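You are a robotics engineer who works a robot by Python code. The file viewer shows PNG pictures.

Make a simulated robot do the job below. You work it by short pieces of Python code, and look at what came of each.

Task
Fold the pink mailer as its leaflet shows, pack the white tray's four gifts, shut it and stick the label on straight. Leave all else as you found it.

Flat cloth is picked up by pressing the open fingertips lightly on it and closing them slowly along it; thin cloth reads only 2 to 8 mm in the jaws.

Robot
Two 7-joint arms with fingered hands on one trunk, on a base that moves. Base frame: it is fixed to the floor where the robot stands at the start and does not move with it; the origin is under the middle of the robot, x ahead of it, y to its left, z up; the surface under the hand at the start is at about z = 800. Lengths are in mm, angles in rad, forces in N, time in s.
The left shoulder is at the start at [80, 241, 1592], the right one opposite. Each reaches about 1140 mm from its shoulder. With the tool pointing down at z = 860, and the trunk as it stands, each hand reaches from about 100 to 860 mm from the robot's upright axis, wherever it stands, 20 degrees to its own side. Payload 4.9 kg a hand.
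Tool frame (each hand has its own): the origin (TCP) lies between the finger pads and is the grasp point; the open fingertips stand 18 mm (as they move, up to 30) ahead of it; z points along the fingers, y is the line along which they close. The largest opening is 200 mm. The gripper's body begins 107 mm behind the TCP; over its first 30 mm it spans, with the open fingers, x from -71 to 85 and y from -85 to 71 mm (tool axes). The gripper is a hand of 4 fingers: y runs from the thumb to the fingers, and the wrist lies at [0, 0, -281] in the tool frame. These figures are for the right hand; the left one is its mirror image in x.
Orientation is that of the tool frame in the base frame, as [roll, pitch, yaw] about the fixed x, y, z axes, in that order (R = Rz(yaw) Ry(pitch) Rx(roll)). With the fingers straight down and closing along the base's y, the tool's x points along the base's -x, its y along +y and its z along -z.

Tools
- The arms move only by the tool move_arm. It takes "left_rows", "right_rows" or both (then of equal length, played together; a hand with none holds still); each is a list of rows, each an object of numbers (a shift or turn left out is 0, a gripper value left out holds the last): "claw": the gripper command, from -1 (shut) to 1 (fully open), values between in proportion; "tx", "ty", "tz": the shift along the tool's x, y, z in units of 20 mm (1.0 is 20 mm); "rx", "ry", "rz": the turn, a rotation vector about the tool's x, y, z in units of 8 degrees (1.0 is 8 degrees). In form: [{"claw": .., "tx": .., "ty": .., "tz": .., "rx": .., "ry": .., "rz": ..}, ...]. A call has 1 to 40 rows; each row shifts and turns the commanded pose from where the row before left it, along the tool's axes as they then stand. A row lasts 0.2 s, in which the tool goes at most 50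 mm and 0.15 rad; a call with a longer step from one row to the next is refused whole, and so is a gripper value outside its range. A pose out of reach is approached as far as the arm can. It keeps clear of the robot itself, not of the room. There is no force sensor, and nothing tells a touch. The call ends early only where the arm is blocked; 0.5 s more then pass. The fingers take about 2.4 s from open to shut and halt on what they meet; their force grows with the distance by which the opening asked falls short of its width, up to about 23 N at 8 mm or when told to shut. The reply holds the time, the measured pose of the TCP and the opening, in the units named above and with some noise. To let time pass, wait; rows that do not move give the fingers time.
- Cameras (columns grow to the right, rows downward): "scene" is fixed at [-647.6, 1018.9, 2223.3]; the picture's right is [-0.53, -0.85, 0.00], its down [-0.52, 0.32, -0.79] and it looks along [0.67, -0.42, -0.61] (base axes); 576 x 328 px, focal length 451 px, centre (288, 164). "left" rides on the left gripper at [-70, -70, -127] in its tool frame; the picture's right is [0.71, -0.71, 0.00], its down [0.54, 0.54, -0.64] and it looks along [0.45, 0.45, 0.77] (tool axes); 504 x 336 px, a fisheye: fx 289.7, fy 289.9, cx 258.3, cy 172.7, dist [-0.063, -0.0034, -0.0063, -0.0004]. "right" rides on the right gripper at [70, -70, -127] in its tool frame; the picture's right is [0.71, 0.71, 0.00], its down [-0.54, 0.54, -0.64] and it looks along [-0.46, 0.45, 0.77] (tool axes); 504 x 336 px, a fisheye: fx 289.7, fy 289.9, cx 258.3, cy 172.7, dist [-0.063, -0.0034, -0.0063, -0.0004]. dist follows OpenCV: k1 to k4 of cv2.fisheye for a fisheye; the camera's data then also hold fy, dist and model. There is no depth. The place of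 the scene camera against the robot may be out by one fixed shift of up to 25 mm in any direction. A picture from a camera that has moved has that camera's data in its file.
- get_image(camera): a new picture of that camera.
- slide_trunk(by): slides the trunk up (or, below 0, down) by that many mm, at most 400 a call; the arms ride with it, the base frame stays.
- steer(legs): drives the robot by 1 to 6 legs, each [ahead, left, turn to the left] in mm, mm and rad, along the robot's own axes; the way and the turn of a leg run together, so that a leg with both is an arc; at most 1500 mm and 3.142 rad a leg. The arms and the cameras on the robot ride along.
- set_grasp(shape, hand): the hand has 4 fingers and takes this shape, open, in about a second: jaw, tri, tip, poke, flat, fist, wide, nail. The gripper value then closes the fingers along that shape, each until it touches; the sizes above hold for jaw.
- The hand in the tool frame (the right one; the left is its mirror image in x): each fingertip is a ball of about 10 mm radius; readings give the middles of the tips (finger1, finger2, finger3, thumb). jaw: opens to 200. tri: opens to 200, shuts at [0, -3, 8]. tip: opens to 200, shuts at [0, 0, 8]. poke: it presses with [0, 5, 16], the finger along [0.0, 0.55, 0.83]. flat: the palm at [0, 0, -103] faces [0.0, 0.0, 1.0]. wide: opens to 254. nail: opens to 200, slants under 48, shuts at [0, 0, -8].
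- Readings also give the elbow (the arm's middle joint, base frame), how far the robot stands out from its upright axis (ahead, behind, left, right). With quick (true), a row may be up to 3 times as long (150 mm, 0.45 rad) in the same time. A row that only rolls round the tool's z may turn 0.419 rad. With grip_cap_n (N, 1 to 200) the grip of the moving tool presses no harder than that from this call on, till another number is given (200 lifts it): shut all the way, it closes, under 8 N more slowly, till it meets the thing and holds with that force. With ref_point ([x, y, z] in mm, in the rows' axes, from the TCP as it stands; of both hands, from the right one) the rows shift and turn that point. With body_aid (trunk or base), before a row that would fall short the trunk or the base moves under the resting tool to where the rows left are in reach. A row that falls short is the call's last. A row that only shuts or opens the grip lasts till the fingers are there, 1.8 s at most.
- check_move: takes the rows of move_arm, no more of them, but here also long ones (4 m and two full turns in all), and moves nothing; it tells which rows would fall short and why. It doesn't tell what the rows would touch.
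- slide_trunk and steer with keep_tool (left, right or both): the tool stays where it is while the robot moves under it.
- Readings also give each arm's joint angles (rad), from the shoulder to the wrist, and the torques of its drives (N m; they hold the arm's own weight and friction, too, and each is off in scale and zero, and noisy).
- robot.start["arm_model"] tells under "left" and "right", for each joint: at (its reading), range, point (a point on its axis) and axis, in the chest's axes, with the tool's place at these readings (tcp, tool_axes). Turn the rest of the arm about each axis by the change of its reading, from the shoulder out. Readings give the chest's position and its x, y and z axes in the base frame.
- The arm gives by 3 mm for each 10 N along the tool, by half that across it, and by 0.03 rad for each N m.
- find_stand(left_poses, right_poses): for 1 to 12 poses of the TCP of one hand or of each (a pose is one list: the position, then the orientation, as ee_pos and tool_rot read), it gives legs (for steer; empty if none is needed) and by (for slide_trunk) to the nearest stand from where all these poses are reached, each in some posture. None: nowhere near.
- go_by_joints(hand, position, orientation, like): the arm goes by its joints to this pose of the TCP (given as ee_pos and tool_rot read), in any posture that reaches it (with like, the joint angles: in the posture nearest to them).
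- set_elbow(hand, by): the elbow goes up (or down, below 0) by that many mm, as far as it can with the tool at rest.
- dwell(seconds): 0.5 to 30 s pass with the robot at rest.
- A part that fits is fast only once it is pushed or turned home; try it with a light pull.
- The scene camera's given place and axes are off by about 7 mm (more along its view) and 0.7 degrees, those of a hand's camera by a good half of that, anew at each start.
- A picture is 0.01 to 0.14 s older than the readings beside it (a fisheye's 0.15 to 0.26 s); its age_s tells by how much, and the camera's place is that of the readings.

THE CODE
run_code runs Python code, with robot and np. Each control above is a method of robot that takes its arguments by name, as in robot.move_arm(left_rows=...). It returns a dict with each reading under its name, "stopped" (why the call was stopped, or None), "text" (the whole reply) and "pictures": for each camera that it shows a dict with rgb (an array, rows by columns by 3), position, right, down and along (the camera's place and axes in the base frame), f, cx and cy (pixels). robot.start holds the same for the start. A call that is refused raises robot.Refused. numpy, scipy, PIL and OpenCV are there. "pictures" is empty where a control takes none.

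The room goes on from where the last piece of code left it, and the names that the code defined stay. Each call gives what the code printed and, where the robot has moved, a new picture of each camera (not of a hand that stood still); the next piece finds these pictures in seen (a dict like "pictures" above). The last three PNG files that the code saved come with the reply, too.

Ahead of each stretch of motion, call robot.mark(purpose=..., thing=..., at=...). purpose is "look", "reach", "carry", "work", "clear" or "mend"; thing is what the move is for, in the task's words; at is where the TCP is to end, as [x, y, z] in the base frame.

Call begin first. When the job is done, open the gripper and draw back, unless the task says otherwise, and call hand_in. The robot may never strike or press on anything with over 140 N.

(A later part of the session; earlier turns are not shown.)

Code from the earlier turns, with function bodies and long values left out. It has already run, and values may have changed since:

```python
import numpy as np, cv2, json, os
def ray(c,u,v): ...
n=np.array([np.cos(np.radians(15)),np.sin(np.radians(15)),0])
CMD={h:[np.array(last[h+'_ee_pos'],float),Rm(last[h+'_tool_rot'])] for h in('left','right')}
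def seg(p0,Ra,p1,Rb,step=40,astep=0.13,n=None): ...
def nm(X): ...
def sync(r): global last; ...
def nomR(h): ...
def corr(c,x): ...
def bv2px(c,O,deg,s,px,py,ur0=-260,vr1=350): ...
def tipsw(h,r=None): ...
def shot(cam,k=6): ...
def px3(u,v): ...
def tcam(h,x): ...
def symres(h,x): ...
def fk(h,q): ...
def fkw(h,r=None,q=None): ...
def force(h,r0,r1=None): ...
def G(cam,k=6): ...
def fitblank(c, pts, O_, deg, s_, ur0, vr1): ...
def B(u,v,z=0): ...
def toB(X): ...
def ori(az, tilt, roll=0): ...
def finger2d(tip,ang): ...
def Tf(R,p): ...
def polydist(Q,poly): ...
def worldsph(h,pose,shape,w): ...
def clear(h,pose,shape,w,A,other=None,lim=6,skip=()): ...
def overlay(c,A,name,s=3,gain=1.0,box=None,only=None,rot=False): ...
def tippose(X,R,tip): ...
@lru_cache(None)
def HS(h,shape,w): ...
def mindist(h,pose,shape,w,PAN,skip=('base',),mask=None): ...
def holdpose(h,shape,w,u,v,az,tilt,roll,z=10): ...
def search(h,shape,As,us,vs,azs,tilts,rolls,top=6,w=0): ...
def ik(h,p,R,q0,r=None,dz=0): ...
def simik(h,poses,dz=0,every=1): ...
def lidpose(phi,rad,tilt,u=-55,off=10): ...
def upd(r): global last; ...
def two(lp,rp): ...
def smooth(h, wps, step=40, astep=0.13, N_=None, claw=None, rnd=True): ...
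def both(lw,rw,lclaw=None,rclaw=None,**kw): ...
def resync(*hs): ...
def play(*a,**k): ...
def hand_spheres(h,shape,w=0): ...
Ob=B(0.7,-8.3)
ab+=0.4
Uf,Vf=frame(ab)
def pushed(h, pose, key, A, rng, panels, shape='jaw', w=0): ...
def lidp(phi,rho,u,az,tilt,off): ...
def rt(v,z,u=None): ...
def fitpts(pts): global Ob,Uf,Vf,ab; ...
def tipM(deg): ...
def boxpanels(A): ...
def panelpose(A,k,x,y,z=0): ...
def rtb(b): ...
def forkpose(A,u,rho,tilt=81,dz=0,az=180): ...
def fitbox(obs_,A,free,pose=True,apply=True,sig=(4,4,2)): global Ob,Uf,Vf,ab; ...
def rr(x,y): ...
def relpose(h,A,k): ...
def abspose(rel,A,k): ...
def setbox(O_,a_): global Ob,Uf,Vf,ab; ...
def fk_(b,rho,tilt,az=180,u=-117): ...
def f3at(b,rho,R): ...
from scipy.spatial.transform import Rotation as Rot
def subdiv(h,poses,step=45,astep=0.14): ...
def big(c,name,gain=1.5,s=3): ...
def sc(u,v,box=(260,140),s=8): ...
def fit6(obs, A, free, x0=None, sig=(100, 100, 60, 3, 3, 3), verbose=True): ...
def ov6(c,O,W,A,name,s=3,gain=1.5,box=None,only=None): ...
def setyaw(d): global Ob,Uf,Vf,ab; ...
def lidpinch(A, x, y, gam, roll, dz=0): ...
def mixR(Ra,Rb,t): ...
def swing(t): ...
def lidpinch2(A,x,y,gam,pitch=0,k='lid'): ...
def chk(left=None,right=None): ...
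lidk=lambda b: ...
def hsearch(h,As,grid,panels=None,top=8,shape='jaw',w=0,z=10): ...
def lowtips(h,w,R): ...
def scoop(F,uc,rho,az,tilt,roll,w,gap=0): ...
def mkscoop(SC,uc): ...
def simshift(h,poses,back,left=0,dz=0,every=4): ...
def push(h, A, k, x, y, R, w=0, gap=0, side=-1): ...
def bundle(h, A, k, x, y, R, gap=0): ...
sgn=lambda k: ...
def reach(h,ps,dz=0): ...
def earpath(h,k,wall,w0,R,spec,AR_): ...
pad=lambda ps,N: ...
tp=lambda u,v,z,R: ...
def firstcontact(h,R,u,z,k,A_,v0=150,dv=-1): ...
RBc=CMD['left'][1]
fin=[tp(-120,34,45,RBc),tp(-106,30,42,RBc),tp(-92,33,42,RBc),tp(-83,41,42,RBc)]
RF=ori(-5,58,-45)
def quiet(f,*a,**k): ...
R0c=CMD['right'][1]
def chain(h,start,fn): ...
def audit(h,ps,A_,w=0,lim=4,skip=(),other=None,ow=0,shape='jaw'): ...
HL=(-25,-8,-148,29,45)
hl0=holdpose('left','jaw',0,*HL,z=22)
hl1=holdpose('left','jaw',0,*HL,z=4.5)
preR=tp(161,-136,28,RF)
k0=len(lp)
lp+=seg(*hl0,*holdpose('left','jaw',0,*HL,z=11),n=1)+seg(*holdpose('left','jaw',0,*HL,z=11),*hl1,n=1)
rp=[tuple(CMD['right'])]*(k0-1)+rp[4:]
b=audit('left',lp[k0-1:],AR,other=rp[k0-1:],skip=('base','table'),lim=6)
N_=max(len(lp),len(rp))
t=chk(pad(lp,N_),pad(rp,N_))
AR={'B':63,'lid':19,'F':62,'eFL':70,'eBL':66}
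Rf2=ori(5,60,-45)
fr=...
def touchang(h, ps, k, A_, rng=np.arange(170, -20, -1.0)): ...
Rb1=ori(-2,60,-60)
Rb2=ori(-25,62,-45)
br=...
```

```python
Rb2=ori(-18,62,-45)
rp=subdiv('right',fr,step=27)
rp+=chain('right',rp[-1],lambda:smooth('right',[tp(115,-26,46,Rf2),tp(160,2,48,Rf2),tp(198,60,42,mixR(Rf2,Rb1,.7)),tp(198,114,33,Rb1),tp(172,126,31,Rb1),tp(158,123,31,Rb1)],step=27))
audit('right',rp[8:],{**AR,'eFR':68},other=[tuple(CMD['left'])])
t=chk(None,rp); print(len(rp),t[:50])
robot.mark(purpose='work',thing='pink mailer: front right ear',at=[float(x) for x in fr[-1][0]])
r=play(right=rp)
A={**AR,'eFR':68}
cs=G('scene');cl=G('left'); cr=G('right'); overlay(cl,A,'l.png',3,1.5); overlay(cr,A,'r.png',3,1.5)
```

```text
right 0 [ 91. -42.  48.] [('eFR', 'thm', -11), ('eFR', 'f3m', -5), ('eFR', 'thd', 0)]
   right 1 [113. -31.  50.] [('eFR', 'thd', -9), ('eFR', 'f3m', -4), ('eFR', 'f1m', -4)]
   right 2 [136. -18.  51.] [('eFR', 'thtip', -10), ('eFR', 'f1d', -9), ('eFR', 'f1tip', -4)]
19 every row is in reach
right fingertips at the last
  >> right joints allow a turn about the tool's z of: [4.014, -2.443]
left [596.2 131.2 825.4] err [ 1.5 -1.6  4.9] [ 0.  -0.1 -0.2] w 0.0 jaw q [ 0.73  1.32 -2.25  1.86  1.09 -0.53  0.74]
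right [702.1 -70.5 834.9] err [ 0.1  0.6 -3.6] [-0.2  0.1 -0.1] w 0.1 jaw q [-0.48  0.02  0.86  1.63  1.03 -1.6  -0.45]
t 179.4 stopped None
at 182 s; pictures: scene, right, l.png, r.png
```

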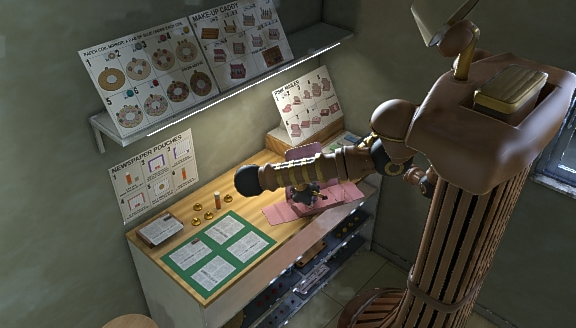

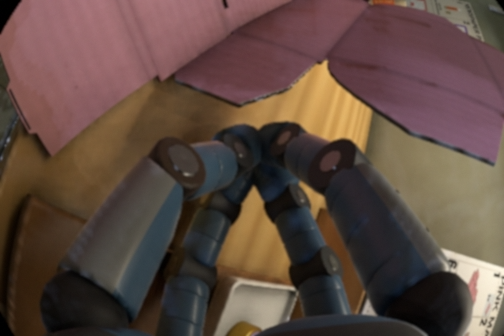

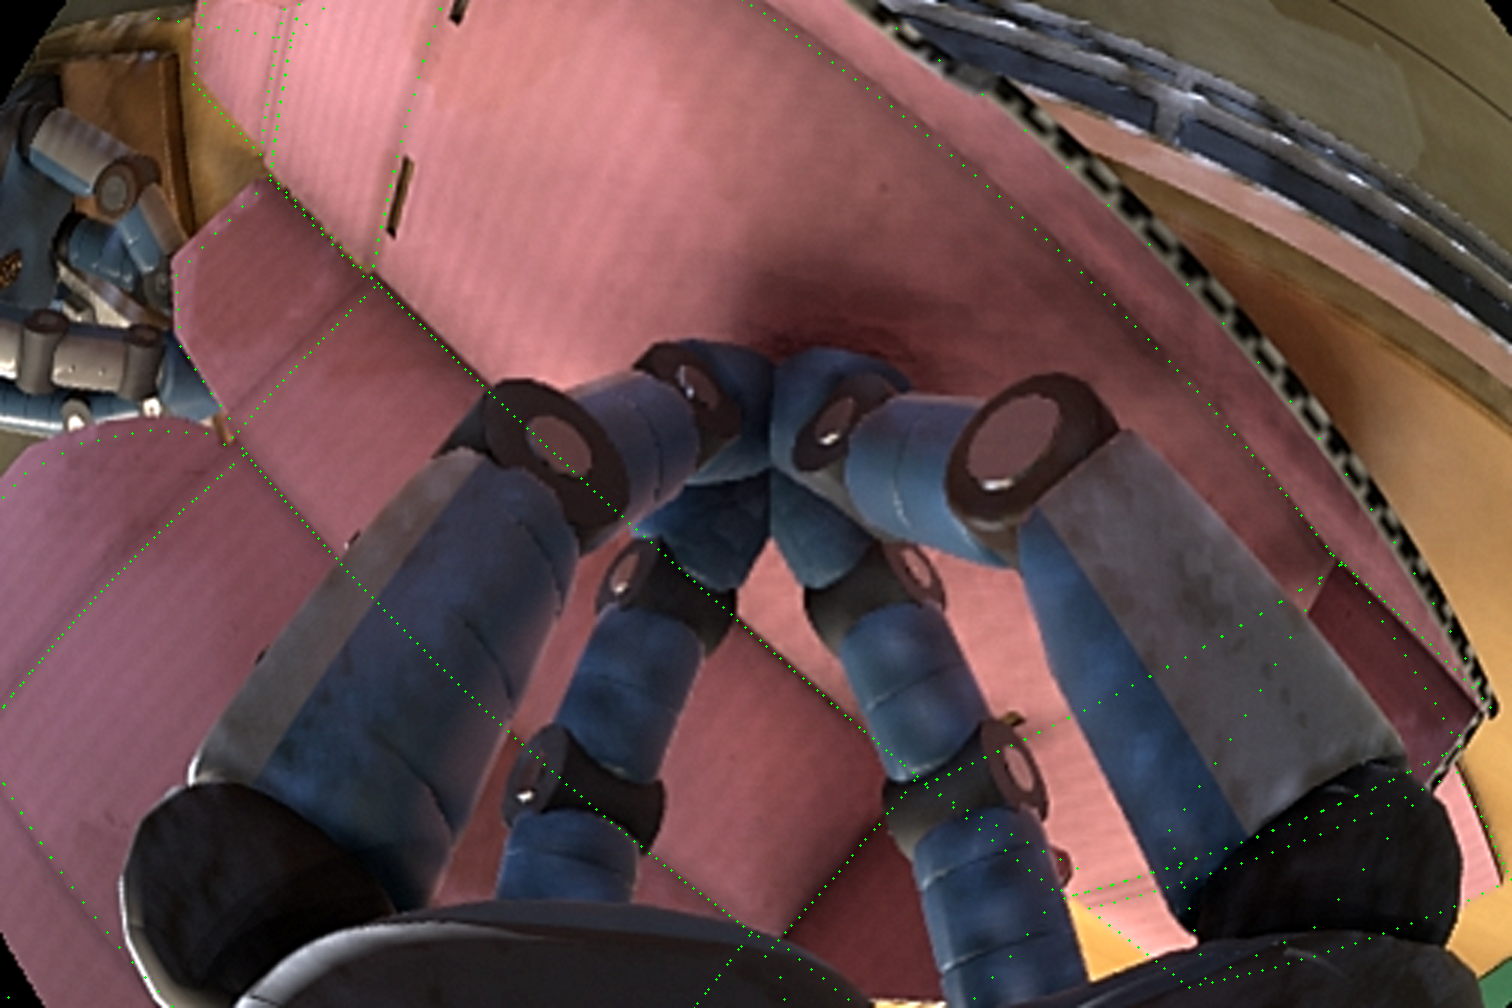

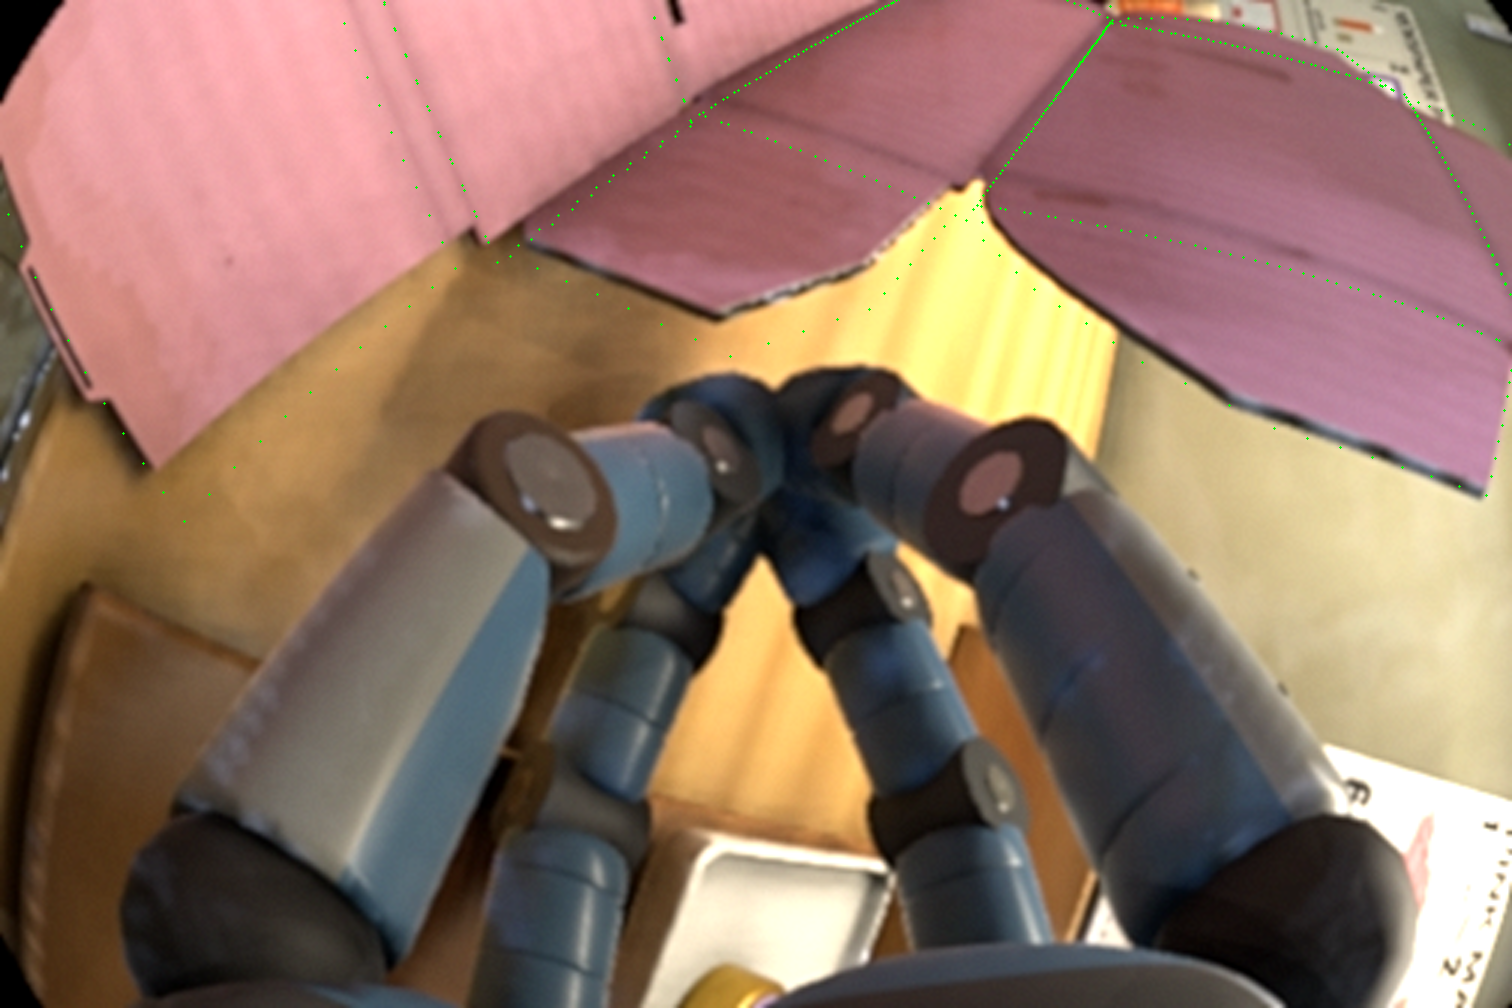

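```python
obs=[(cr,('iR',-64,61),(157,465)),(cr,('oR',-68,62.5),(485,243)),(cr,('base',102.4,49),(680,22)),(cr,('base',109.5,67.5),(697,98)),(cr,('lid',98.5,0),(979,180)),(cr,('dR',-105,53),(1481,492)),(cr,('dR',-65,53),(1233,400)),(cr,('lid',-98.5,0),(1112,18))]
Osv,asv=Ob.copy(),ab
A=fitbox(obs,A,['B','lid'],sig=(10,10,3))
X0,Rp=panelpose(A,'eBR',0,0)
for uv in((527,235),(718,308),(868,258),(950,186)):
    d=ray(cr,*px3(*uv)); t_=((X0-cr['position'])@Rp[:,2])/(d@Rp[:,2]); print(((cr['position']+t_*d-X0)@Rp).round(1))
print(toB(tipsw('right')).round())
overlay(cr,A,'r.png',3,1.5)
```

```text
d [-2.9 -2.9 -1. ] {'B': 63.0, 'lid': 15.8} res [1.1, 1.2, 1.0, -2.7, 0.3, -1.2, -2.0, 0.0, -1.0, 0.6, -0.1, -0.1, 5.9, 1.9, -1.0, 0.6]
[605.3 -47.2 803. ] -7.68
[-7.6 64.6 -0. ]
[-44.1  62.4   0. ]
[-57.2  34.6  -0. ]
[-59.9  -1.6   0. ]
[[153. 127.  35.]
 [156. 138.  30.]
 [163. 134.  19.]
 [160. 123.  25.]]
at 182 s; pictures: r.png
```

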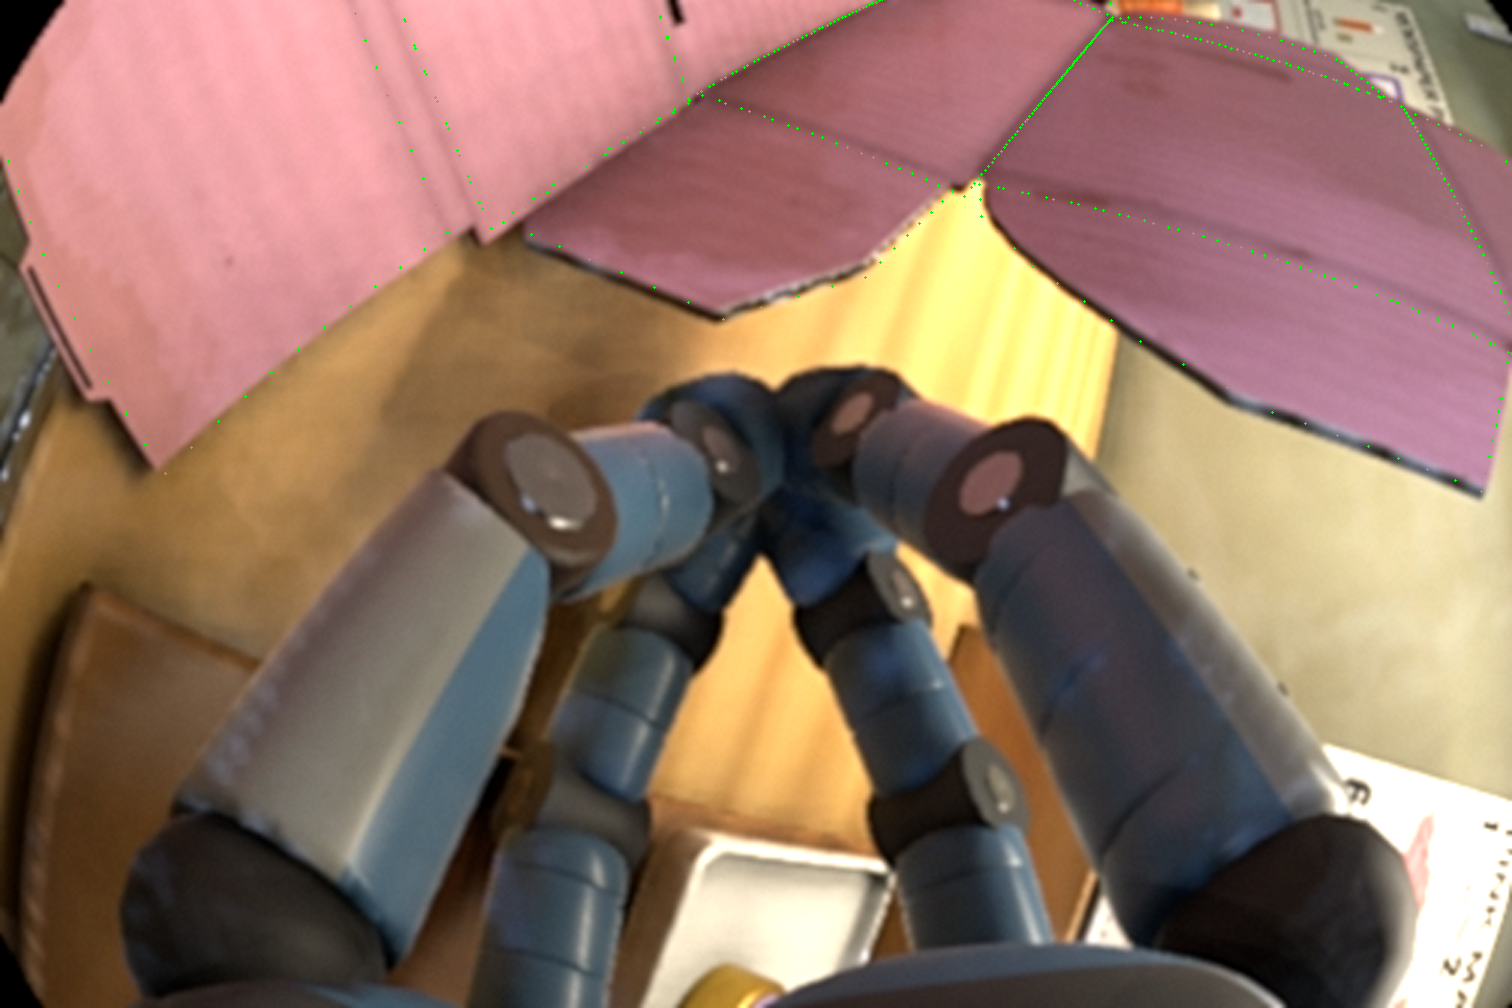

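```python
br=[tp(157,118,34,Rb1),tp(158,95,36,Rb1),tp(154,62,40,mixR(Rb1,Rb2,.2)),tp(137,38,42,mixR(Rb1,Rb2,.6)),tp(115,31,43,mixR(Rb1,Rb2,.9)),tp(98,32,44,Rb2),tp(83,41,44,Rb2)]
rp=subdiv('right',br,step=27)
robot.mark(purpose='work',thing='pink mailer: back right ear',at=[float(x) for x in rp[-1][0]])
r=play(right=rp)
A={**A,'eBR':135,'B':60}
cs=G('scene');cl=G('left'); cr=G('right'); overlay(cl,A,'l.png',3,1.5); overlay(cr,A,'r.png',3,1.8)
```

```text
>> right joints allow a turn about the tool's z of: [3.316, -5.061]
left [596.3 131.2 825.3] err [ 1.6 -1.6  4.8] [ 0.  -0.1 -0.2] w 0.0 jaw q [ 0.73  1.32 -2.25  1.86  1.1  -0.52  0.74]
right [622.7  18.3 849.4] err [-0.4  2.2 -1.8] [0.  0.  0.1] w 0.1 jaw q [-0.55 -0.36  0.44  1.94  1.04 -0.9  -0.28]
t 184.9 stopped None
at 185 s; pictures: scene, right, l.png, r.png
```

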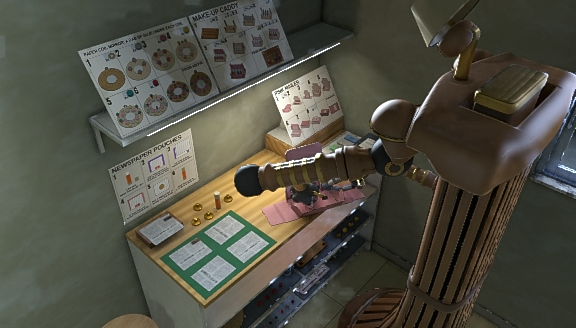

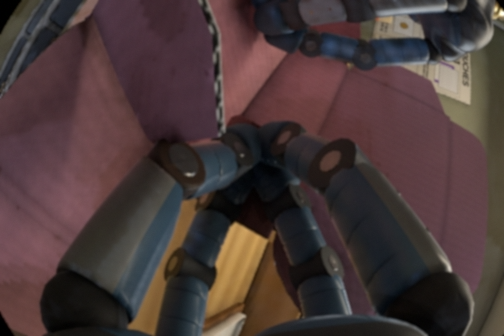

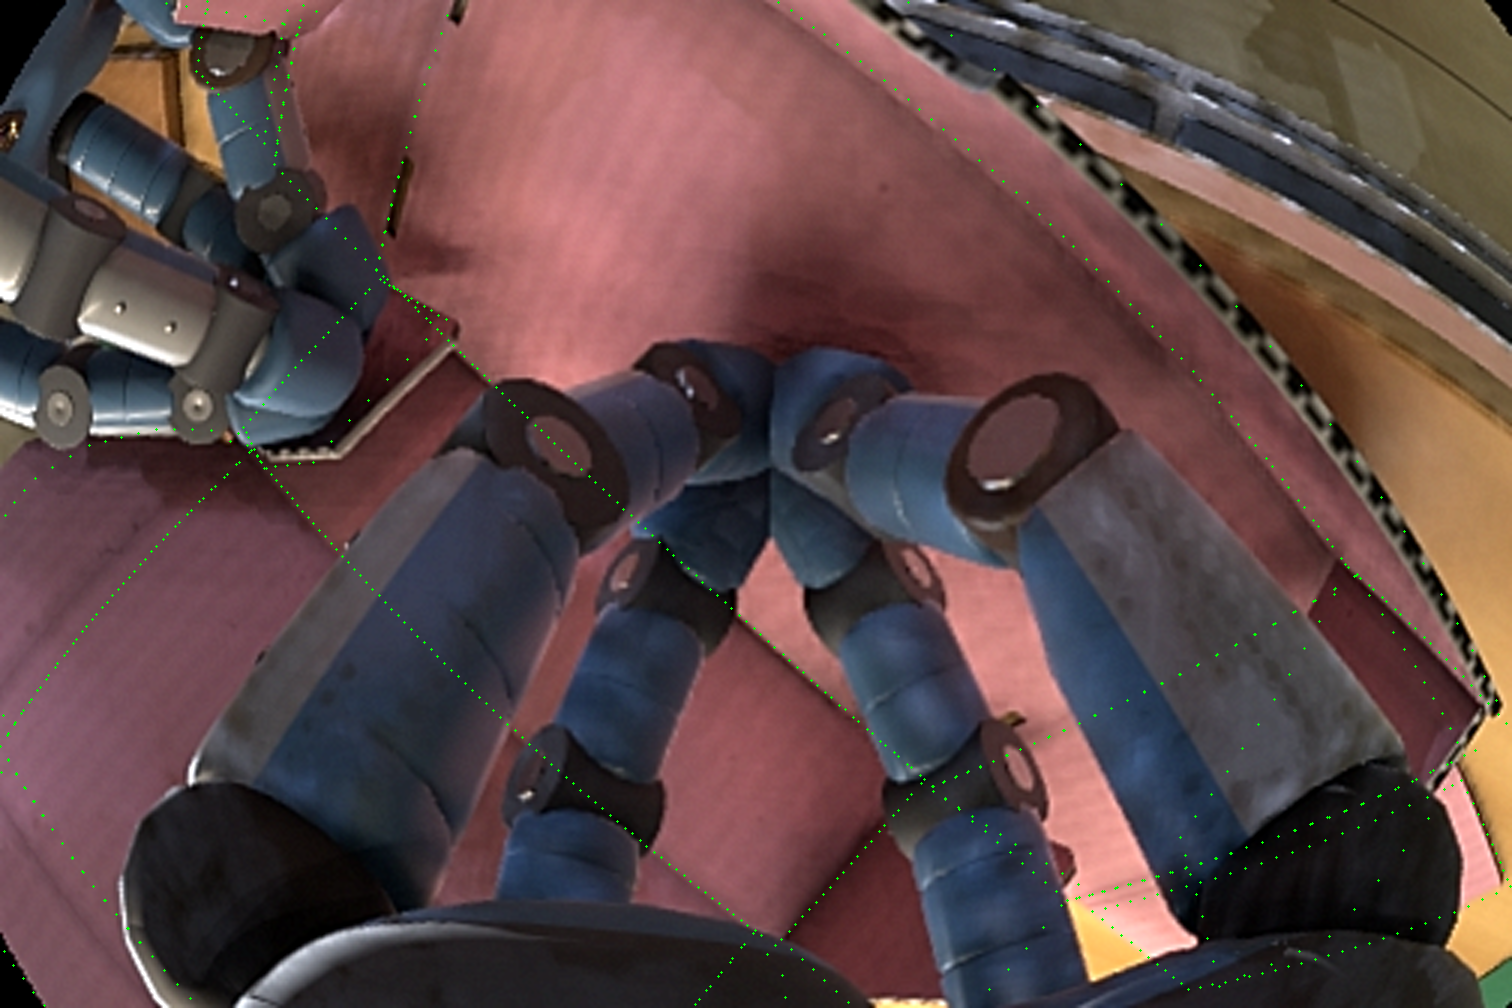

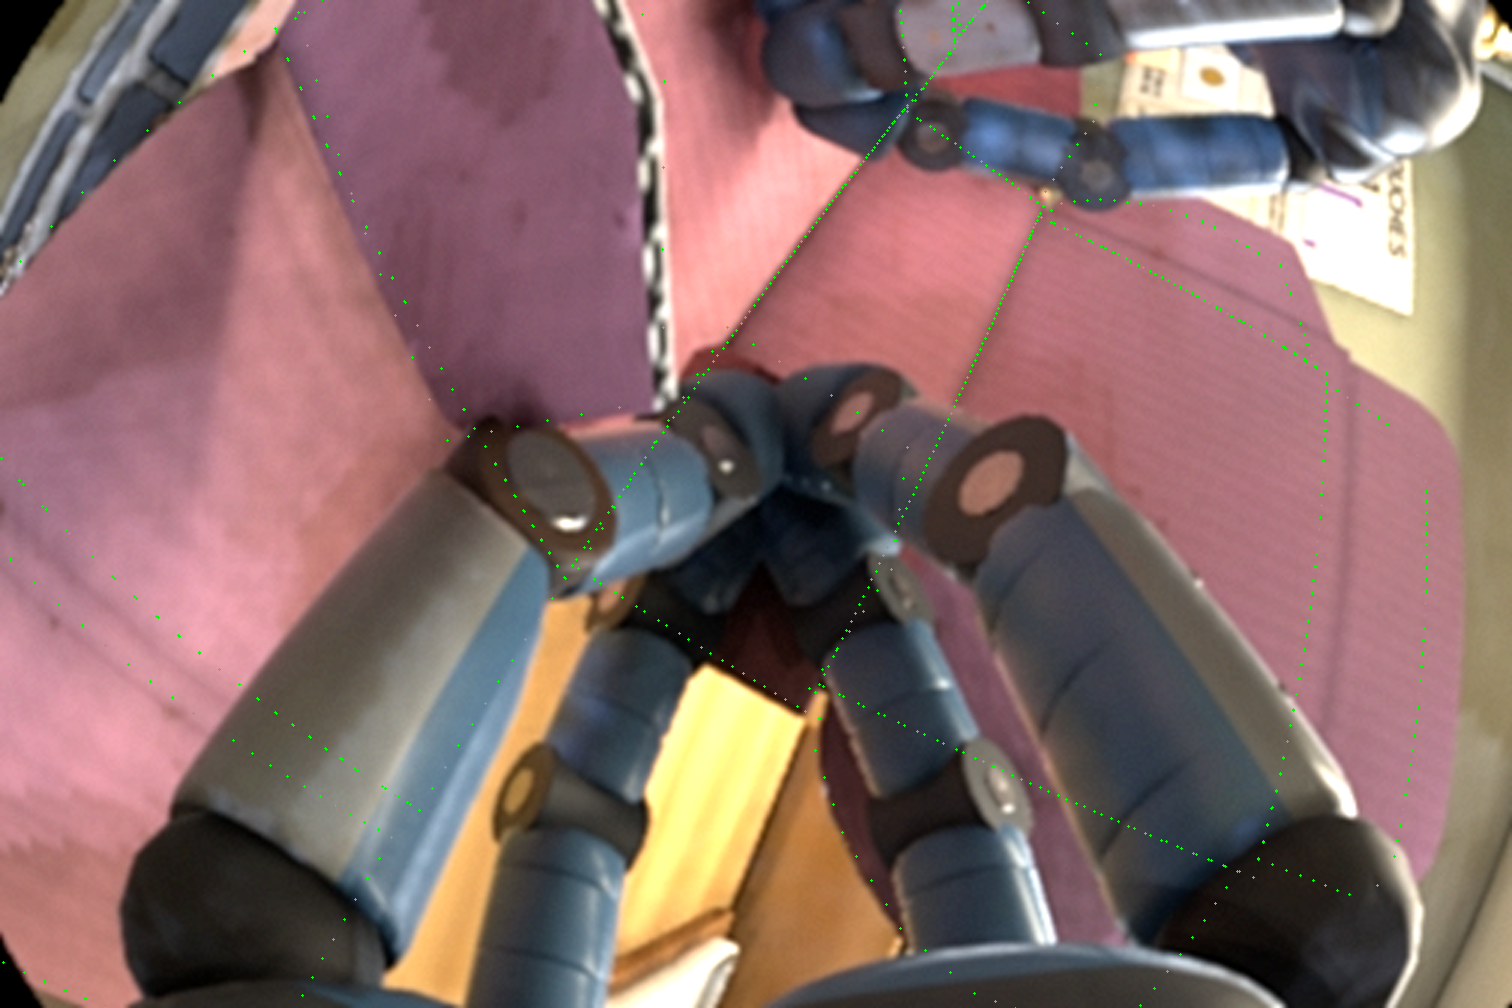

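```python
d=ray(cs,*sc(757,717,(250,140))); 
for n_ in (450,500,547,600):
    t_=(n_-cs['position']@n)/(d@n); print(n_,nm(cs['position']+t_*d).round())
AR={'B':63,'lid':16,'F':63,'eFL':70,'eBL':66,'eFR':68,'eBR':68}
def wallpose(side,u,z,tau,vc,w,lean=0,which=1):
    # centre of the leading (which=1) or trailing (-1) finger pair at (|u|,z)
    R=ori(0,tau,-45) if side>0 else ori(180,tau,45)
    R=Rot.from_rotvec(Uf*np.radians(lean)).as_matrix()@R
    dup=(ori(0,tau,-45) if side>0 else ori(180,tau,45)).T@(-side*Uf*np.cos(np.radians(tau))+np.array([0,0,np.sin(np.radians(tau))]))
    return tippose(B(side*u,vc,z),R,dup*which*(10+w/2)/2**.5+[0,0,8])
def onwall(o,rho,gap=0): 
    a=np.radians(o); return 109.5+rho*np.cos(a)+(12+gap)*np.sin(a), rho*np.sin(a)-(12+gap)*np.cos(a)
raise_=[(0,150,14,86,-38),(0,116,14,86,-38),(15,116,4,82,-38),(30,116,1,76,-38),(45,116,0,70,-36),(60,116,0,67,-28),(75,117,0,71,-14),(90,118,0,77,-3)]
rs=[wallpose(1,*onwall(o,rho,g),tau,vc,100) for o,rho,g,tau,vc in raise_]
audit('right',rs,lambda i:{**AR,'oR':raise_[i][0]},w=100,lim=8,other=[tuple(CMD['left'])])
roll_=[(105,119,77),(80,112,60),(58,96,45),(46,72,27),(47,50,13)]
ro=[wallpose(1,u,z,tau,-2,100) for u,z,tau in roll_]
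As=[{**AR,'eFR':90,'eBR':90,'oR':92,'sR':s,'iR':i} for s,i in((5,3),(25,15),(40,35),(50,55),(55,70))]
audit('right',ro,lambda i:As[i],w=100,lim=8,other=[tuple(CMD['left'])])
for q in ro: print([toB(q[0]+q[1]@t_).round().tolist() for t_ in([60,0,8],[0,60,8],[-60,0,8],[0,-60,8])])
```

```text
450 [450. -93. 722.]
500 [ 500. -170.  629.]
547 [ 547. -242.  542.]
600 [ 600. -323.  444.]
   right 1 [236. -38. -68.] [('iR', 'f2m', 2), ('iR', 'f2d', 4)]
   right 2 [240. -38. -26.] [('iR', 'f2d', -2), ('iR', 'f2m', -1), ('iR', 'f2tip', 4)]
   right 3 [234. -38.   8.] [('iR', 'f2d', -2), ('iR', 'f2m', 0), ('iR', 'f2tip', 1)]
   right 4 [222. -36.  36.] [('iR', 'f2d', -1), ('iR', 'f2tip', 0), ('iR', 'f2m', 2)]
   right 5 [202. -28.  59.] [('iR', 'f2tip', 0), ('iR', 'f2d', 1), ('iR', 'f1tip', 1)]
   right 6 [173. -14.  72.] [('iR', 'f2tip', 0), ('iR', 'f1tip', 0), ('iR', 'f2d', 3)]
   right 7 [139.  -3.  78.] [('iR', 'f2tip', 0), ('iR', 'f1tip', 0), ('eBR', 'f3tip', 4)]
   right 0 [122.  -2.  79.] [('iR', 'f2tip', -5), ('iR', 'f1tip', -5), ('iR', 'f2d', 0)]
   right 1 [108.  -2.  79.] [('iR', 'f2tip', -2), ('iR', 'f1tip', -2), ('oR', 'f3tip', 2)]
   right 2 [94. -2. 72.] [('oR', 'f3tip', -3), ('oR', 'thtip', -3), ('eFR', 'thtip', 0)]
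   right 3 [87. -2. 60.] [('oR', 'f3tip', 1), ('oR', 'thtip', 1), ('eFR', 'thtip', 3)]
   right 4 [90. -2. 48.] [('iR', 'f2tip', 6), ('iR', 'f1tip', 6)]
[[105.0, -44.0, 119.0], [105.0, 40.0, 119.0], [124.0, 40.0, 36.0], [124.0, -44.0, 36.0]]
[[80.0, -44.0, 112.0], [80.0, 40.0, 112.0], [122.0, 40.0, 39.0], [122.0, -44.0, 39.0]]
[[58.0, -44.0, 96.0], [58.0, 40.0, 96.0], [118.0, 40.0, 36.0], [118.0, -44.0, 36.0]]
[[46.0, -44.0, 72.0], [46.0, 40.0, 72.0], [122.0, 40.0, 33.0], [122.0, -44.0, 33.0]]
[[47.0, -44.0, 50.0], [47.0, 40.0, 50.0], [130.0, 40.0, 31.0], [130.0, -44.0, 31.0]]
at 185 s; pictures: none, as the robot has not moved
```

```python
Rc=CMD['right'][1]; Rs=rs[0][1]
pre=wallpose(1,266,-24,86,-38,100)
wp=[tp(115,27,48,Rc),tp(160,4,56,mixR(Rc,Rs,.15)),tp(225,-22,66,mixR(Rc,Rs,.5)),(wallpose(1,274,70,82,-36,100)[0],mixR(Rc,Rs,.85)),(wallpose(1,276,10,86,-38,100)[0],Rs),pre,rs[1]]
rp=smooth('right',wp,step=26,astep=0.12)
k=4; rp[k]=rp[k]+(0.0,); print(len(rp))
audit('right',rp,AR,w=lambda i:np.clip((i-k+1)*9,0,100),lim=6); print('fast'); audit('right',rp,AR,w=lambda i:np.clip((i-k+1)*20,0,100),lim=6)
print(chk(None,rp+subdiv('right',rs[2:])[-0:][:0])[:100]); simik('right',rp+rs[2:]+ro,every=4)
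```

```text
14
   right 0 [114.  29.  51.] [('eBR', 'f3d', -11), ('eBR', 'f2m', -6), ('eBR', 'f2d', -2)]
   right 1 [137.  17.  55.] [('eBR', 'f2d', -9), ('eBR', 'f3tip', -9), ('eBR', 'f2tip', -7)]
   right 13 [236. -38. -68.] [('iR', 'f2m', 5)]
fast
   right 0 [114.  29.  51.] [('eBR', 'f3d', -11), ('eBR', 'f2m', -6), ('eBR', 'f2d', -2)]
   right 1 [137.  17.  55.] [('eBR', 'f2d', -9), ('eBR', 'f3tip', -9), ('eBR', 'f2tip', -7)]
   right 13 [236. -38. -68.] [('iR', 'f2m', 2), ('iR', 'f2d', 4)]
every row is in reach
right fingertips at the last pose, as now bent (base frame): [[524.0, -106.0, 
0 [-0.53 -0.41  0.46  1.98  1.07 -0.91 -0.3 ] 0.0 0.0 elbow [  12. -390. 1011.] wrist [ 425. -355.  988.]
4 [-0.5  -0.56  0.59  1.96  1.53 -1.05 -0.67] 0.0 0.0 elbow [ -45. -421. 1039.] wrist [ 362. -456.  964.]
8 [-0.55 -0.5   0.79  1.6   1.86 -1.41 -1.08] 0.0 0.0 elbow [ -18. -424. 1029.] wrist [ 339. -552.  863.]
12 [-0.66 -0.33  0.9   1.22  1.82 -1.52 -1.33] 0.0 0.0 elbow [  51. -402. 1005.] wrist [ 355. -538.  758.]
16 [-0.64 -0.54  0.71  1.84  1.6  -1.2  -0.81] 0.0 0.0 elbow [ -21. -445. 1037.] wrist [ 380. -482.  938.]
20 [-0.7  -0.39  0.69  1.82  1.59 -1.15 -0.74] 0.0 0.0 elbow [  36. -412. 1010.] wrist [ 446. -412.  948.]
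24 [-1.12 -0.02  0.83  2.02  0.2  -1.86 -0.04] 0.0 0.0 elbow [ 164. -298.  989.] wrist [ 540. -188. 1127.]
at 185 s; pictures: scene
```

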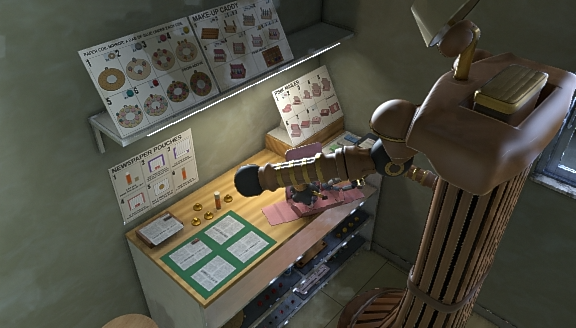

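```python
robot.mark(purpose='reach',thing='pink mailer: right side wall',at=[float(x) for x in rp[-1][0]])
r=play(right=rp); print(r['right_fingertips'],toB(tipsw('right')).round())
cs=G('scene');cl=G('left'); cr=G('right'); overlay(cl,AR,'l.png',3,1.5); overlay(cr,AR,'r.png',3,1.8); overlay(cs,AR,'s.png',8,1.1,(260,140,400,270))
```

```text
>> right joints allow a turn about the tool's z of: [4.712, -1.571]
left [596.4 131.1 825.3] err [ 1.7 -1.7  4.8] [ 0.  -0.1 -0.2] w 0.0 jaw q [ 0.72  1.32 -2.25  1.86  1.1  -0.52  0.74]
right [ 529.  -117.2  733.6] err [ 1.4  1.  -1.6] [ 0.1 -0.2  0.1] w 99.9 jaw q [-0.62 -0.3   0.83  1.22  1.81 -1.48 -1.33]
t 188.4 stopped None
[[60.0, -0.2, 7.9], [0.2, 60.2, 8.3], [-59.8, -0.4, 8.8], [0.4, -60.2, 8.0]] [[ 225.  -79.  -28.]
 [ 224.    6.  -27.]
 [ 229.    5. -112.]
 [ 230.  -79. -112.]]
at 188 s; pictures: scene, right, l.png, r.png, s.png
```

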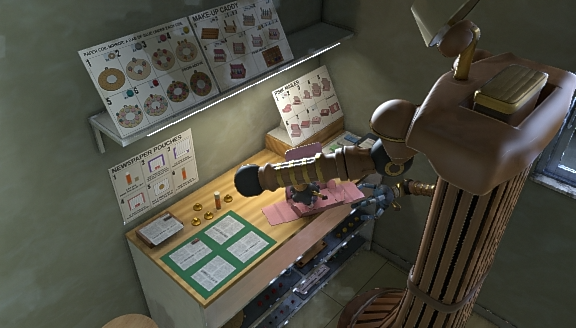

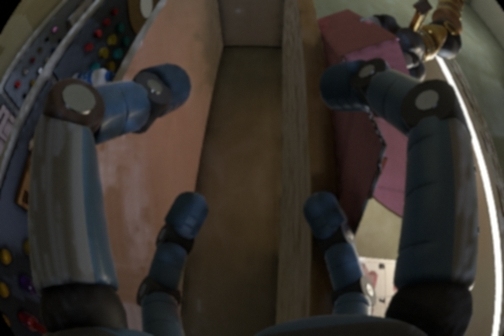

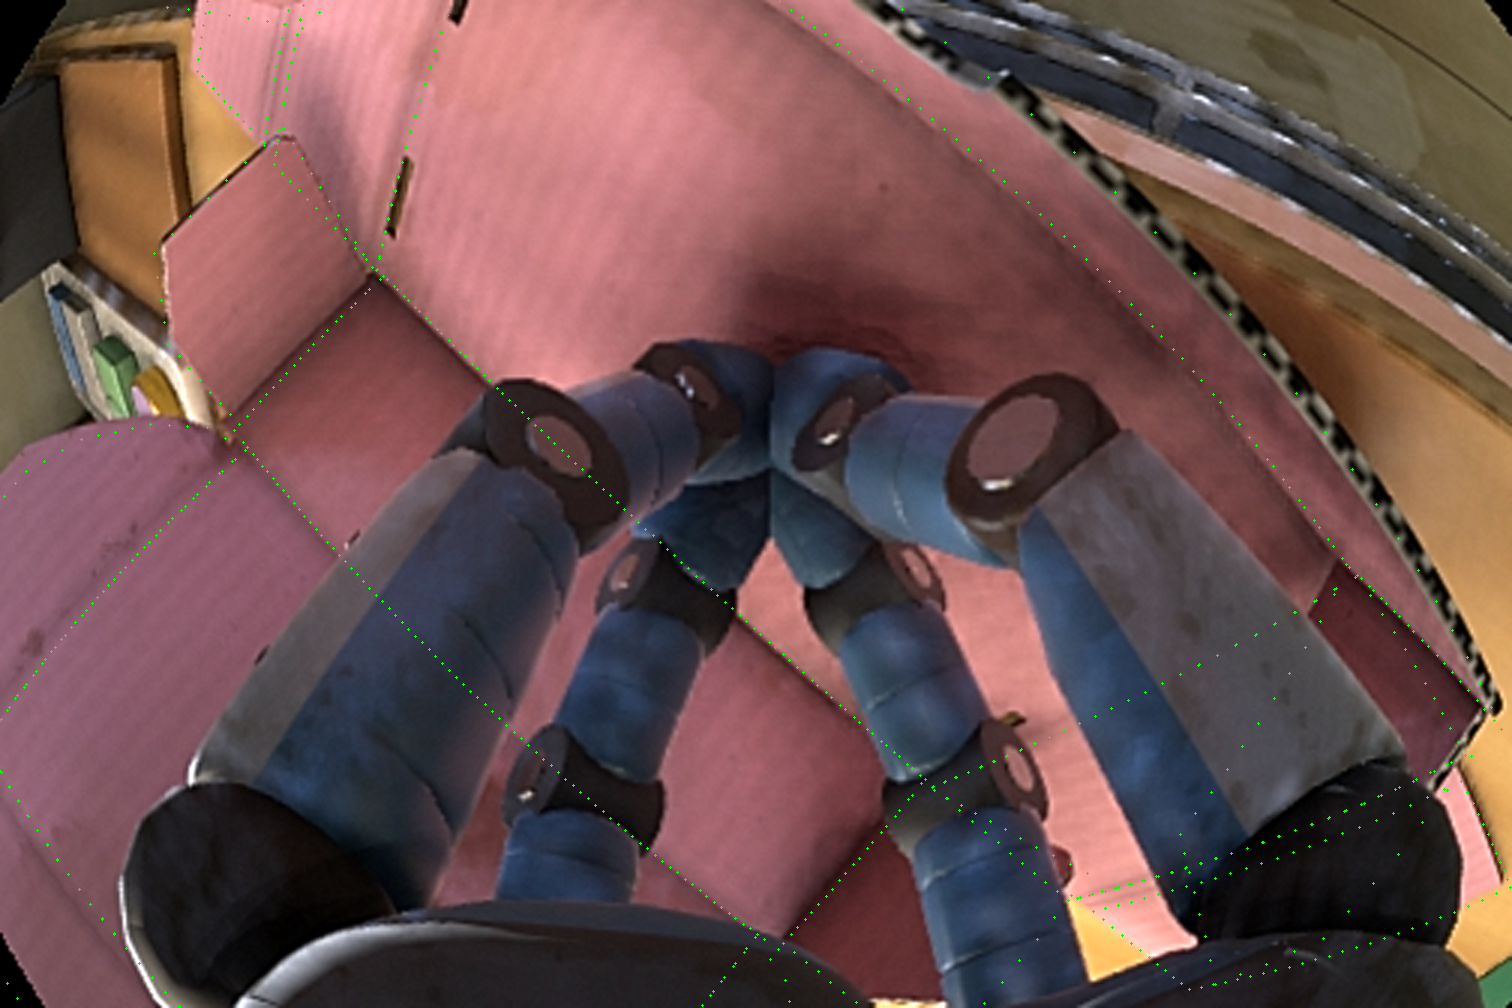

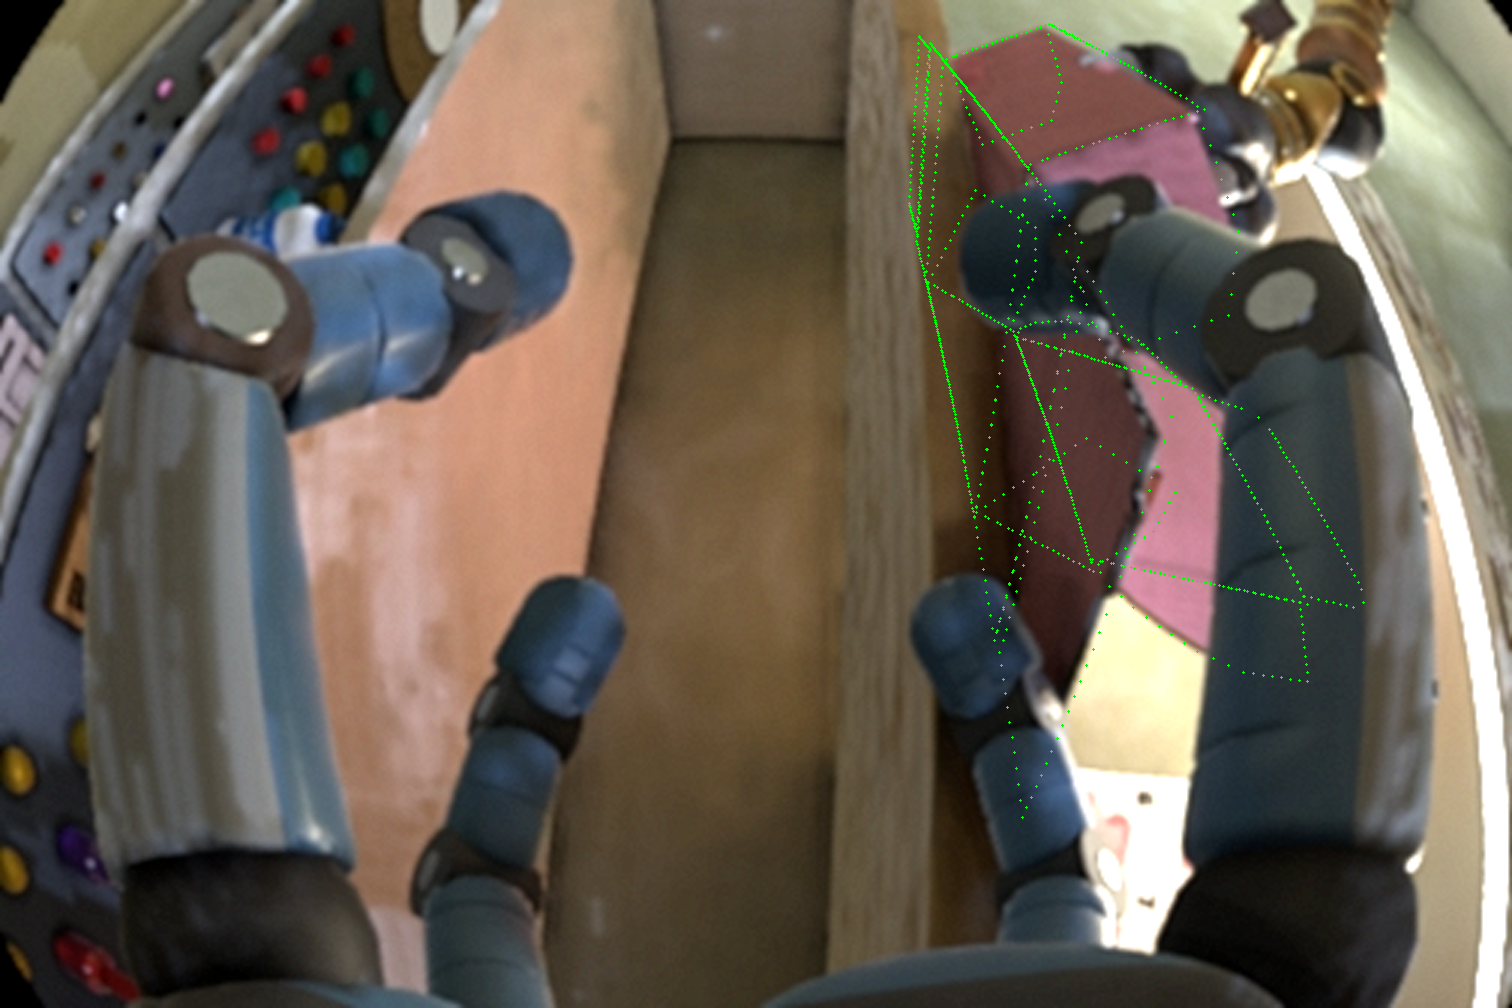

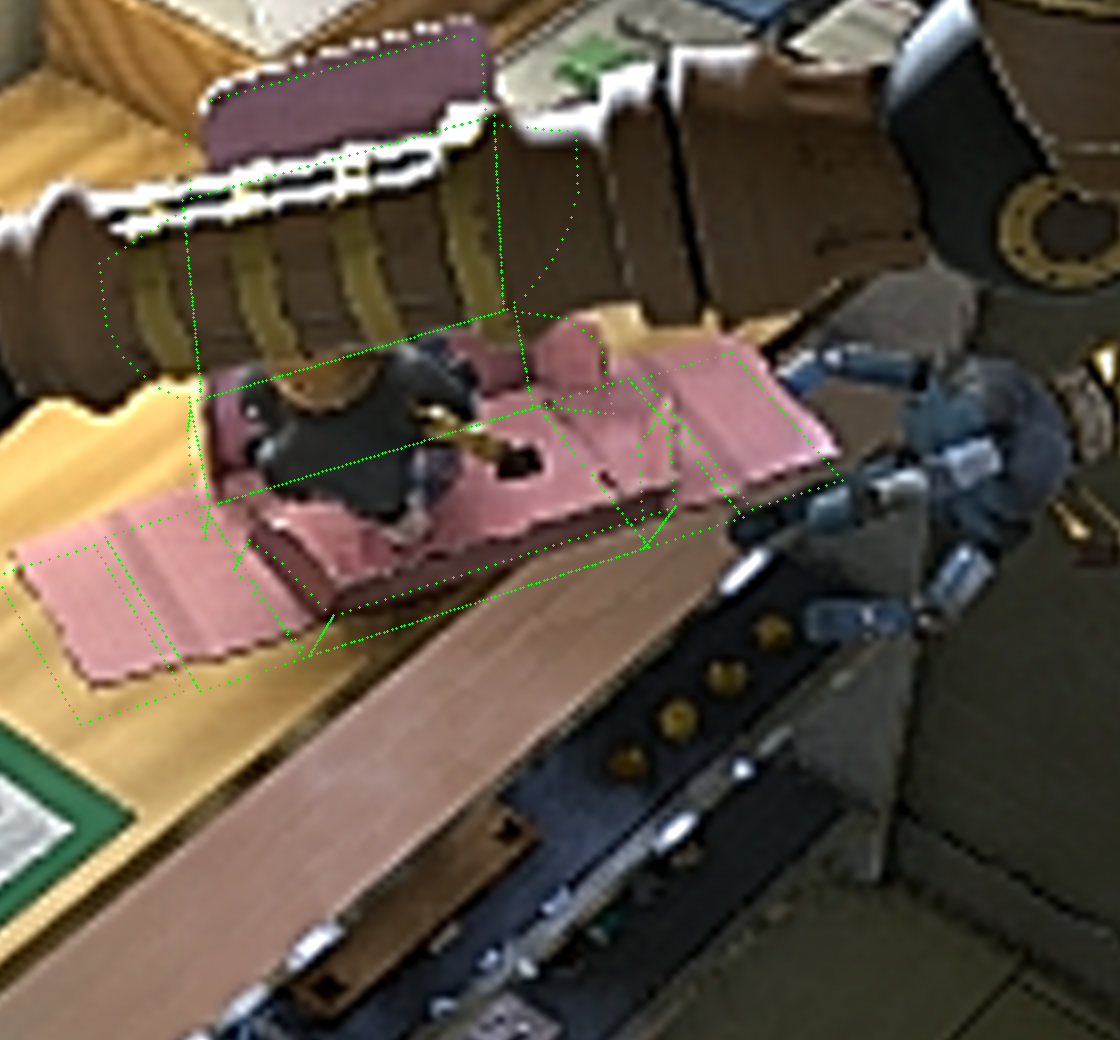

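```python
rp=subdiv('right',[wallpose(1,*onwall(o,rho,g),tau,vc,100) for o,rho,g,tau,vc in [(6,116,6,85,-38)]+raise_[2:]],step=36)
print(len(rp),chk(None,rp)[:40])
robot.mark(purpose='work',thing='pink mailer: right side wall',at=[float(x) for x in rp[-1][0]])
r=play(right=rp); print(toB(tipsw('right')).round())
A={**AR,'oR':90,'eFR':90,'eBR':90}
cs=G('scene');cl=G('left'); cr=G('right'); overlay(cl,A,'l.png',3,1.5); overlay(cr,A,'r.png',3,1.8); overlay(cs,A,'s.png',8,1.1,(260,140,400,270))
```

```text
8 every row is in reach
right fingertips a
  >> right joints allow a turn about the tool's z of: [3.84, -2.094]
left [598.5 129.5 824.8] err [ 3.8 -3.3  4.3] [-0.1 -0.4 -0.4] w 0.0 jaw q [ 0.73  1.32 -2.25  1.85  1.09 -0.52  0.74]
right [574.6 -24.4 878. ] err [-0.7  1.7 -3.5] [-0.1 -0.2  0.3] w 100.3 jaw q [-0.67 -0.4   0.69  1.81  1.6  -1.18 -0.77]
t 190.4 stopped None
[[121. -51. 114.]
 [119.  39. 115.]
 [138.  38.  32.]
 [139. -47.  32.]]
at 190 s; pictures: scene, right, l.png, r.png, s.png
```

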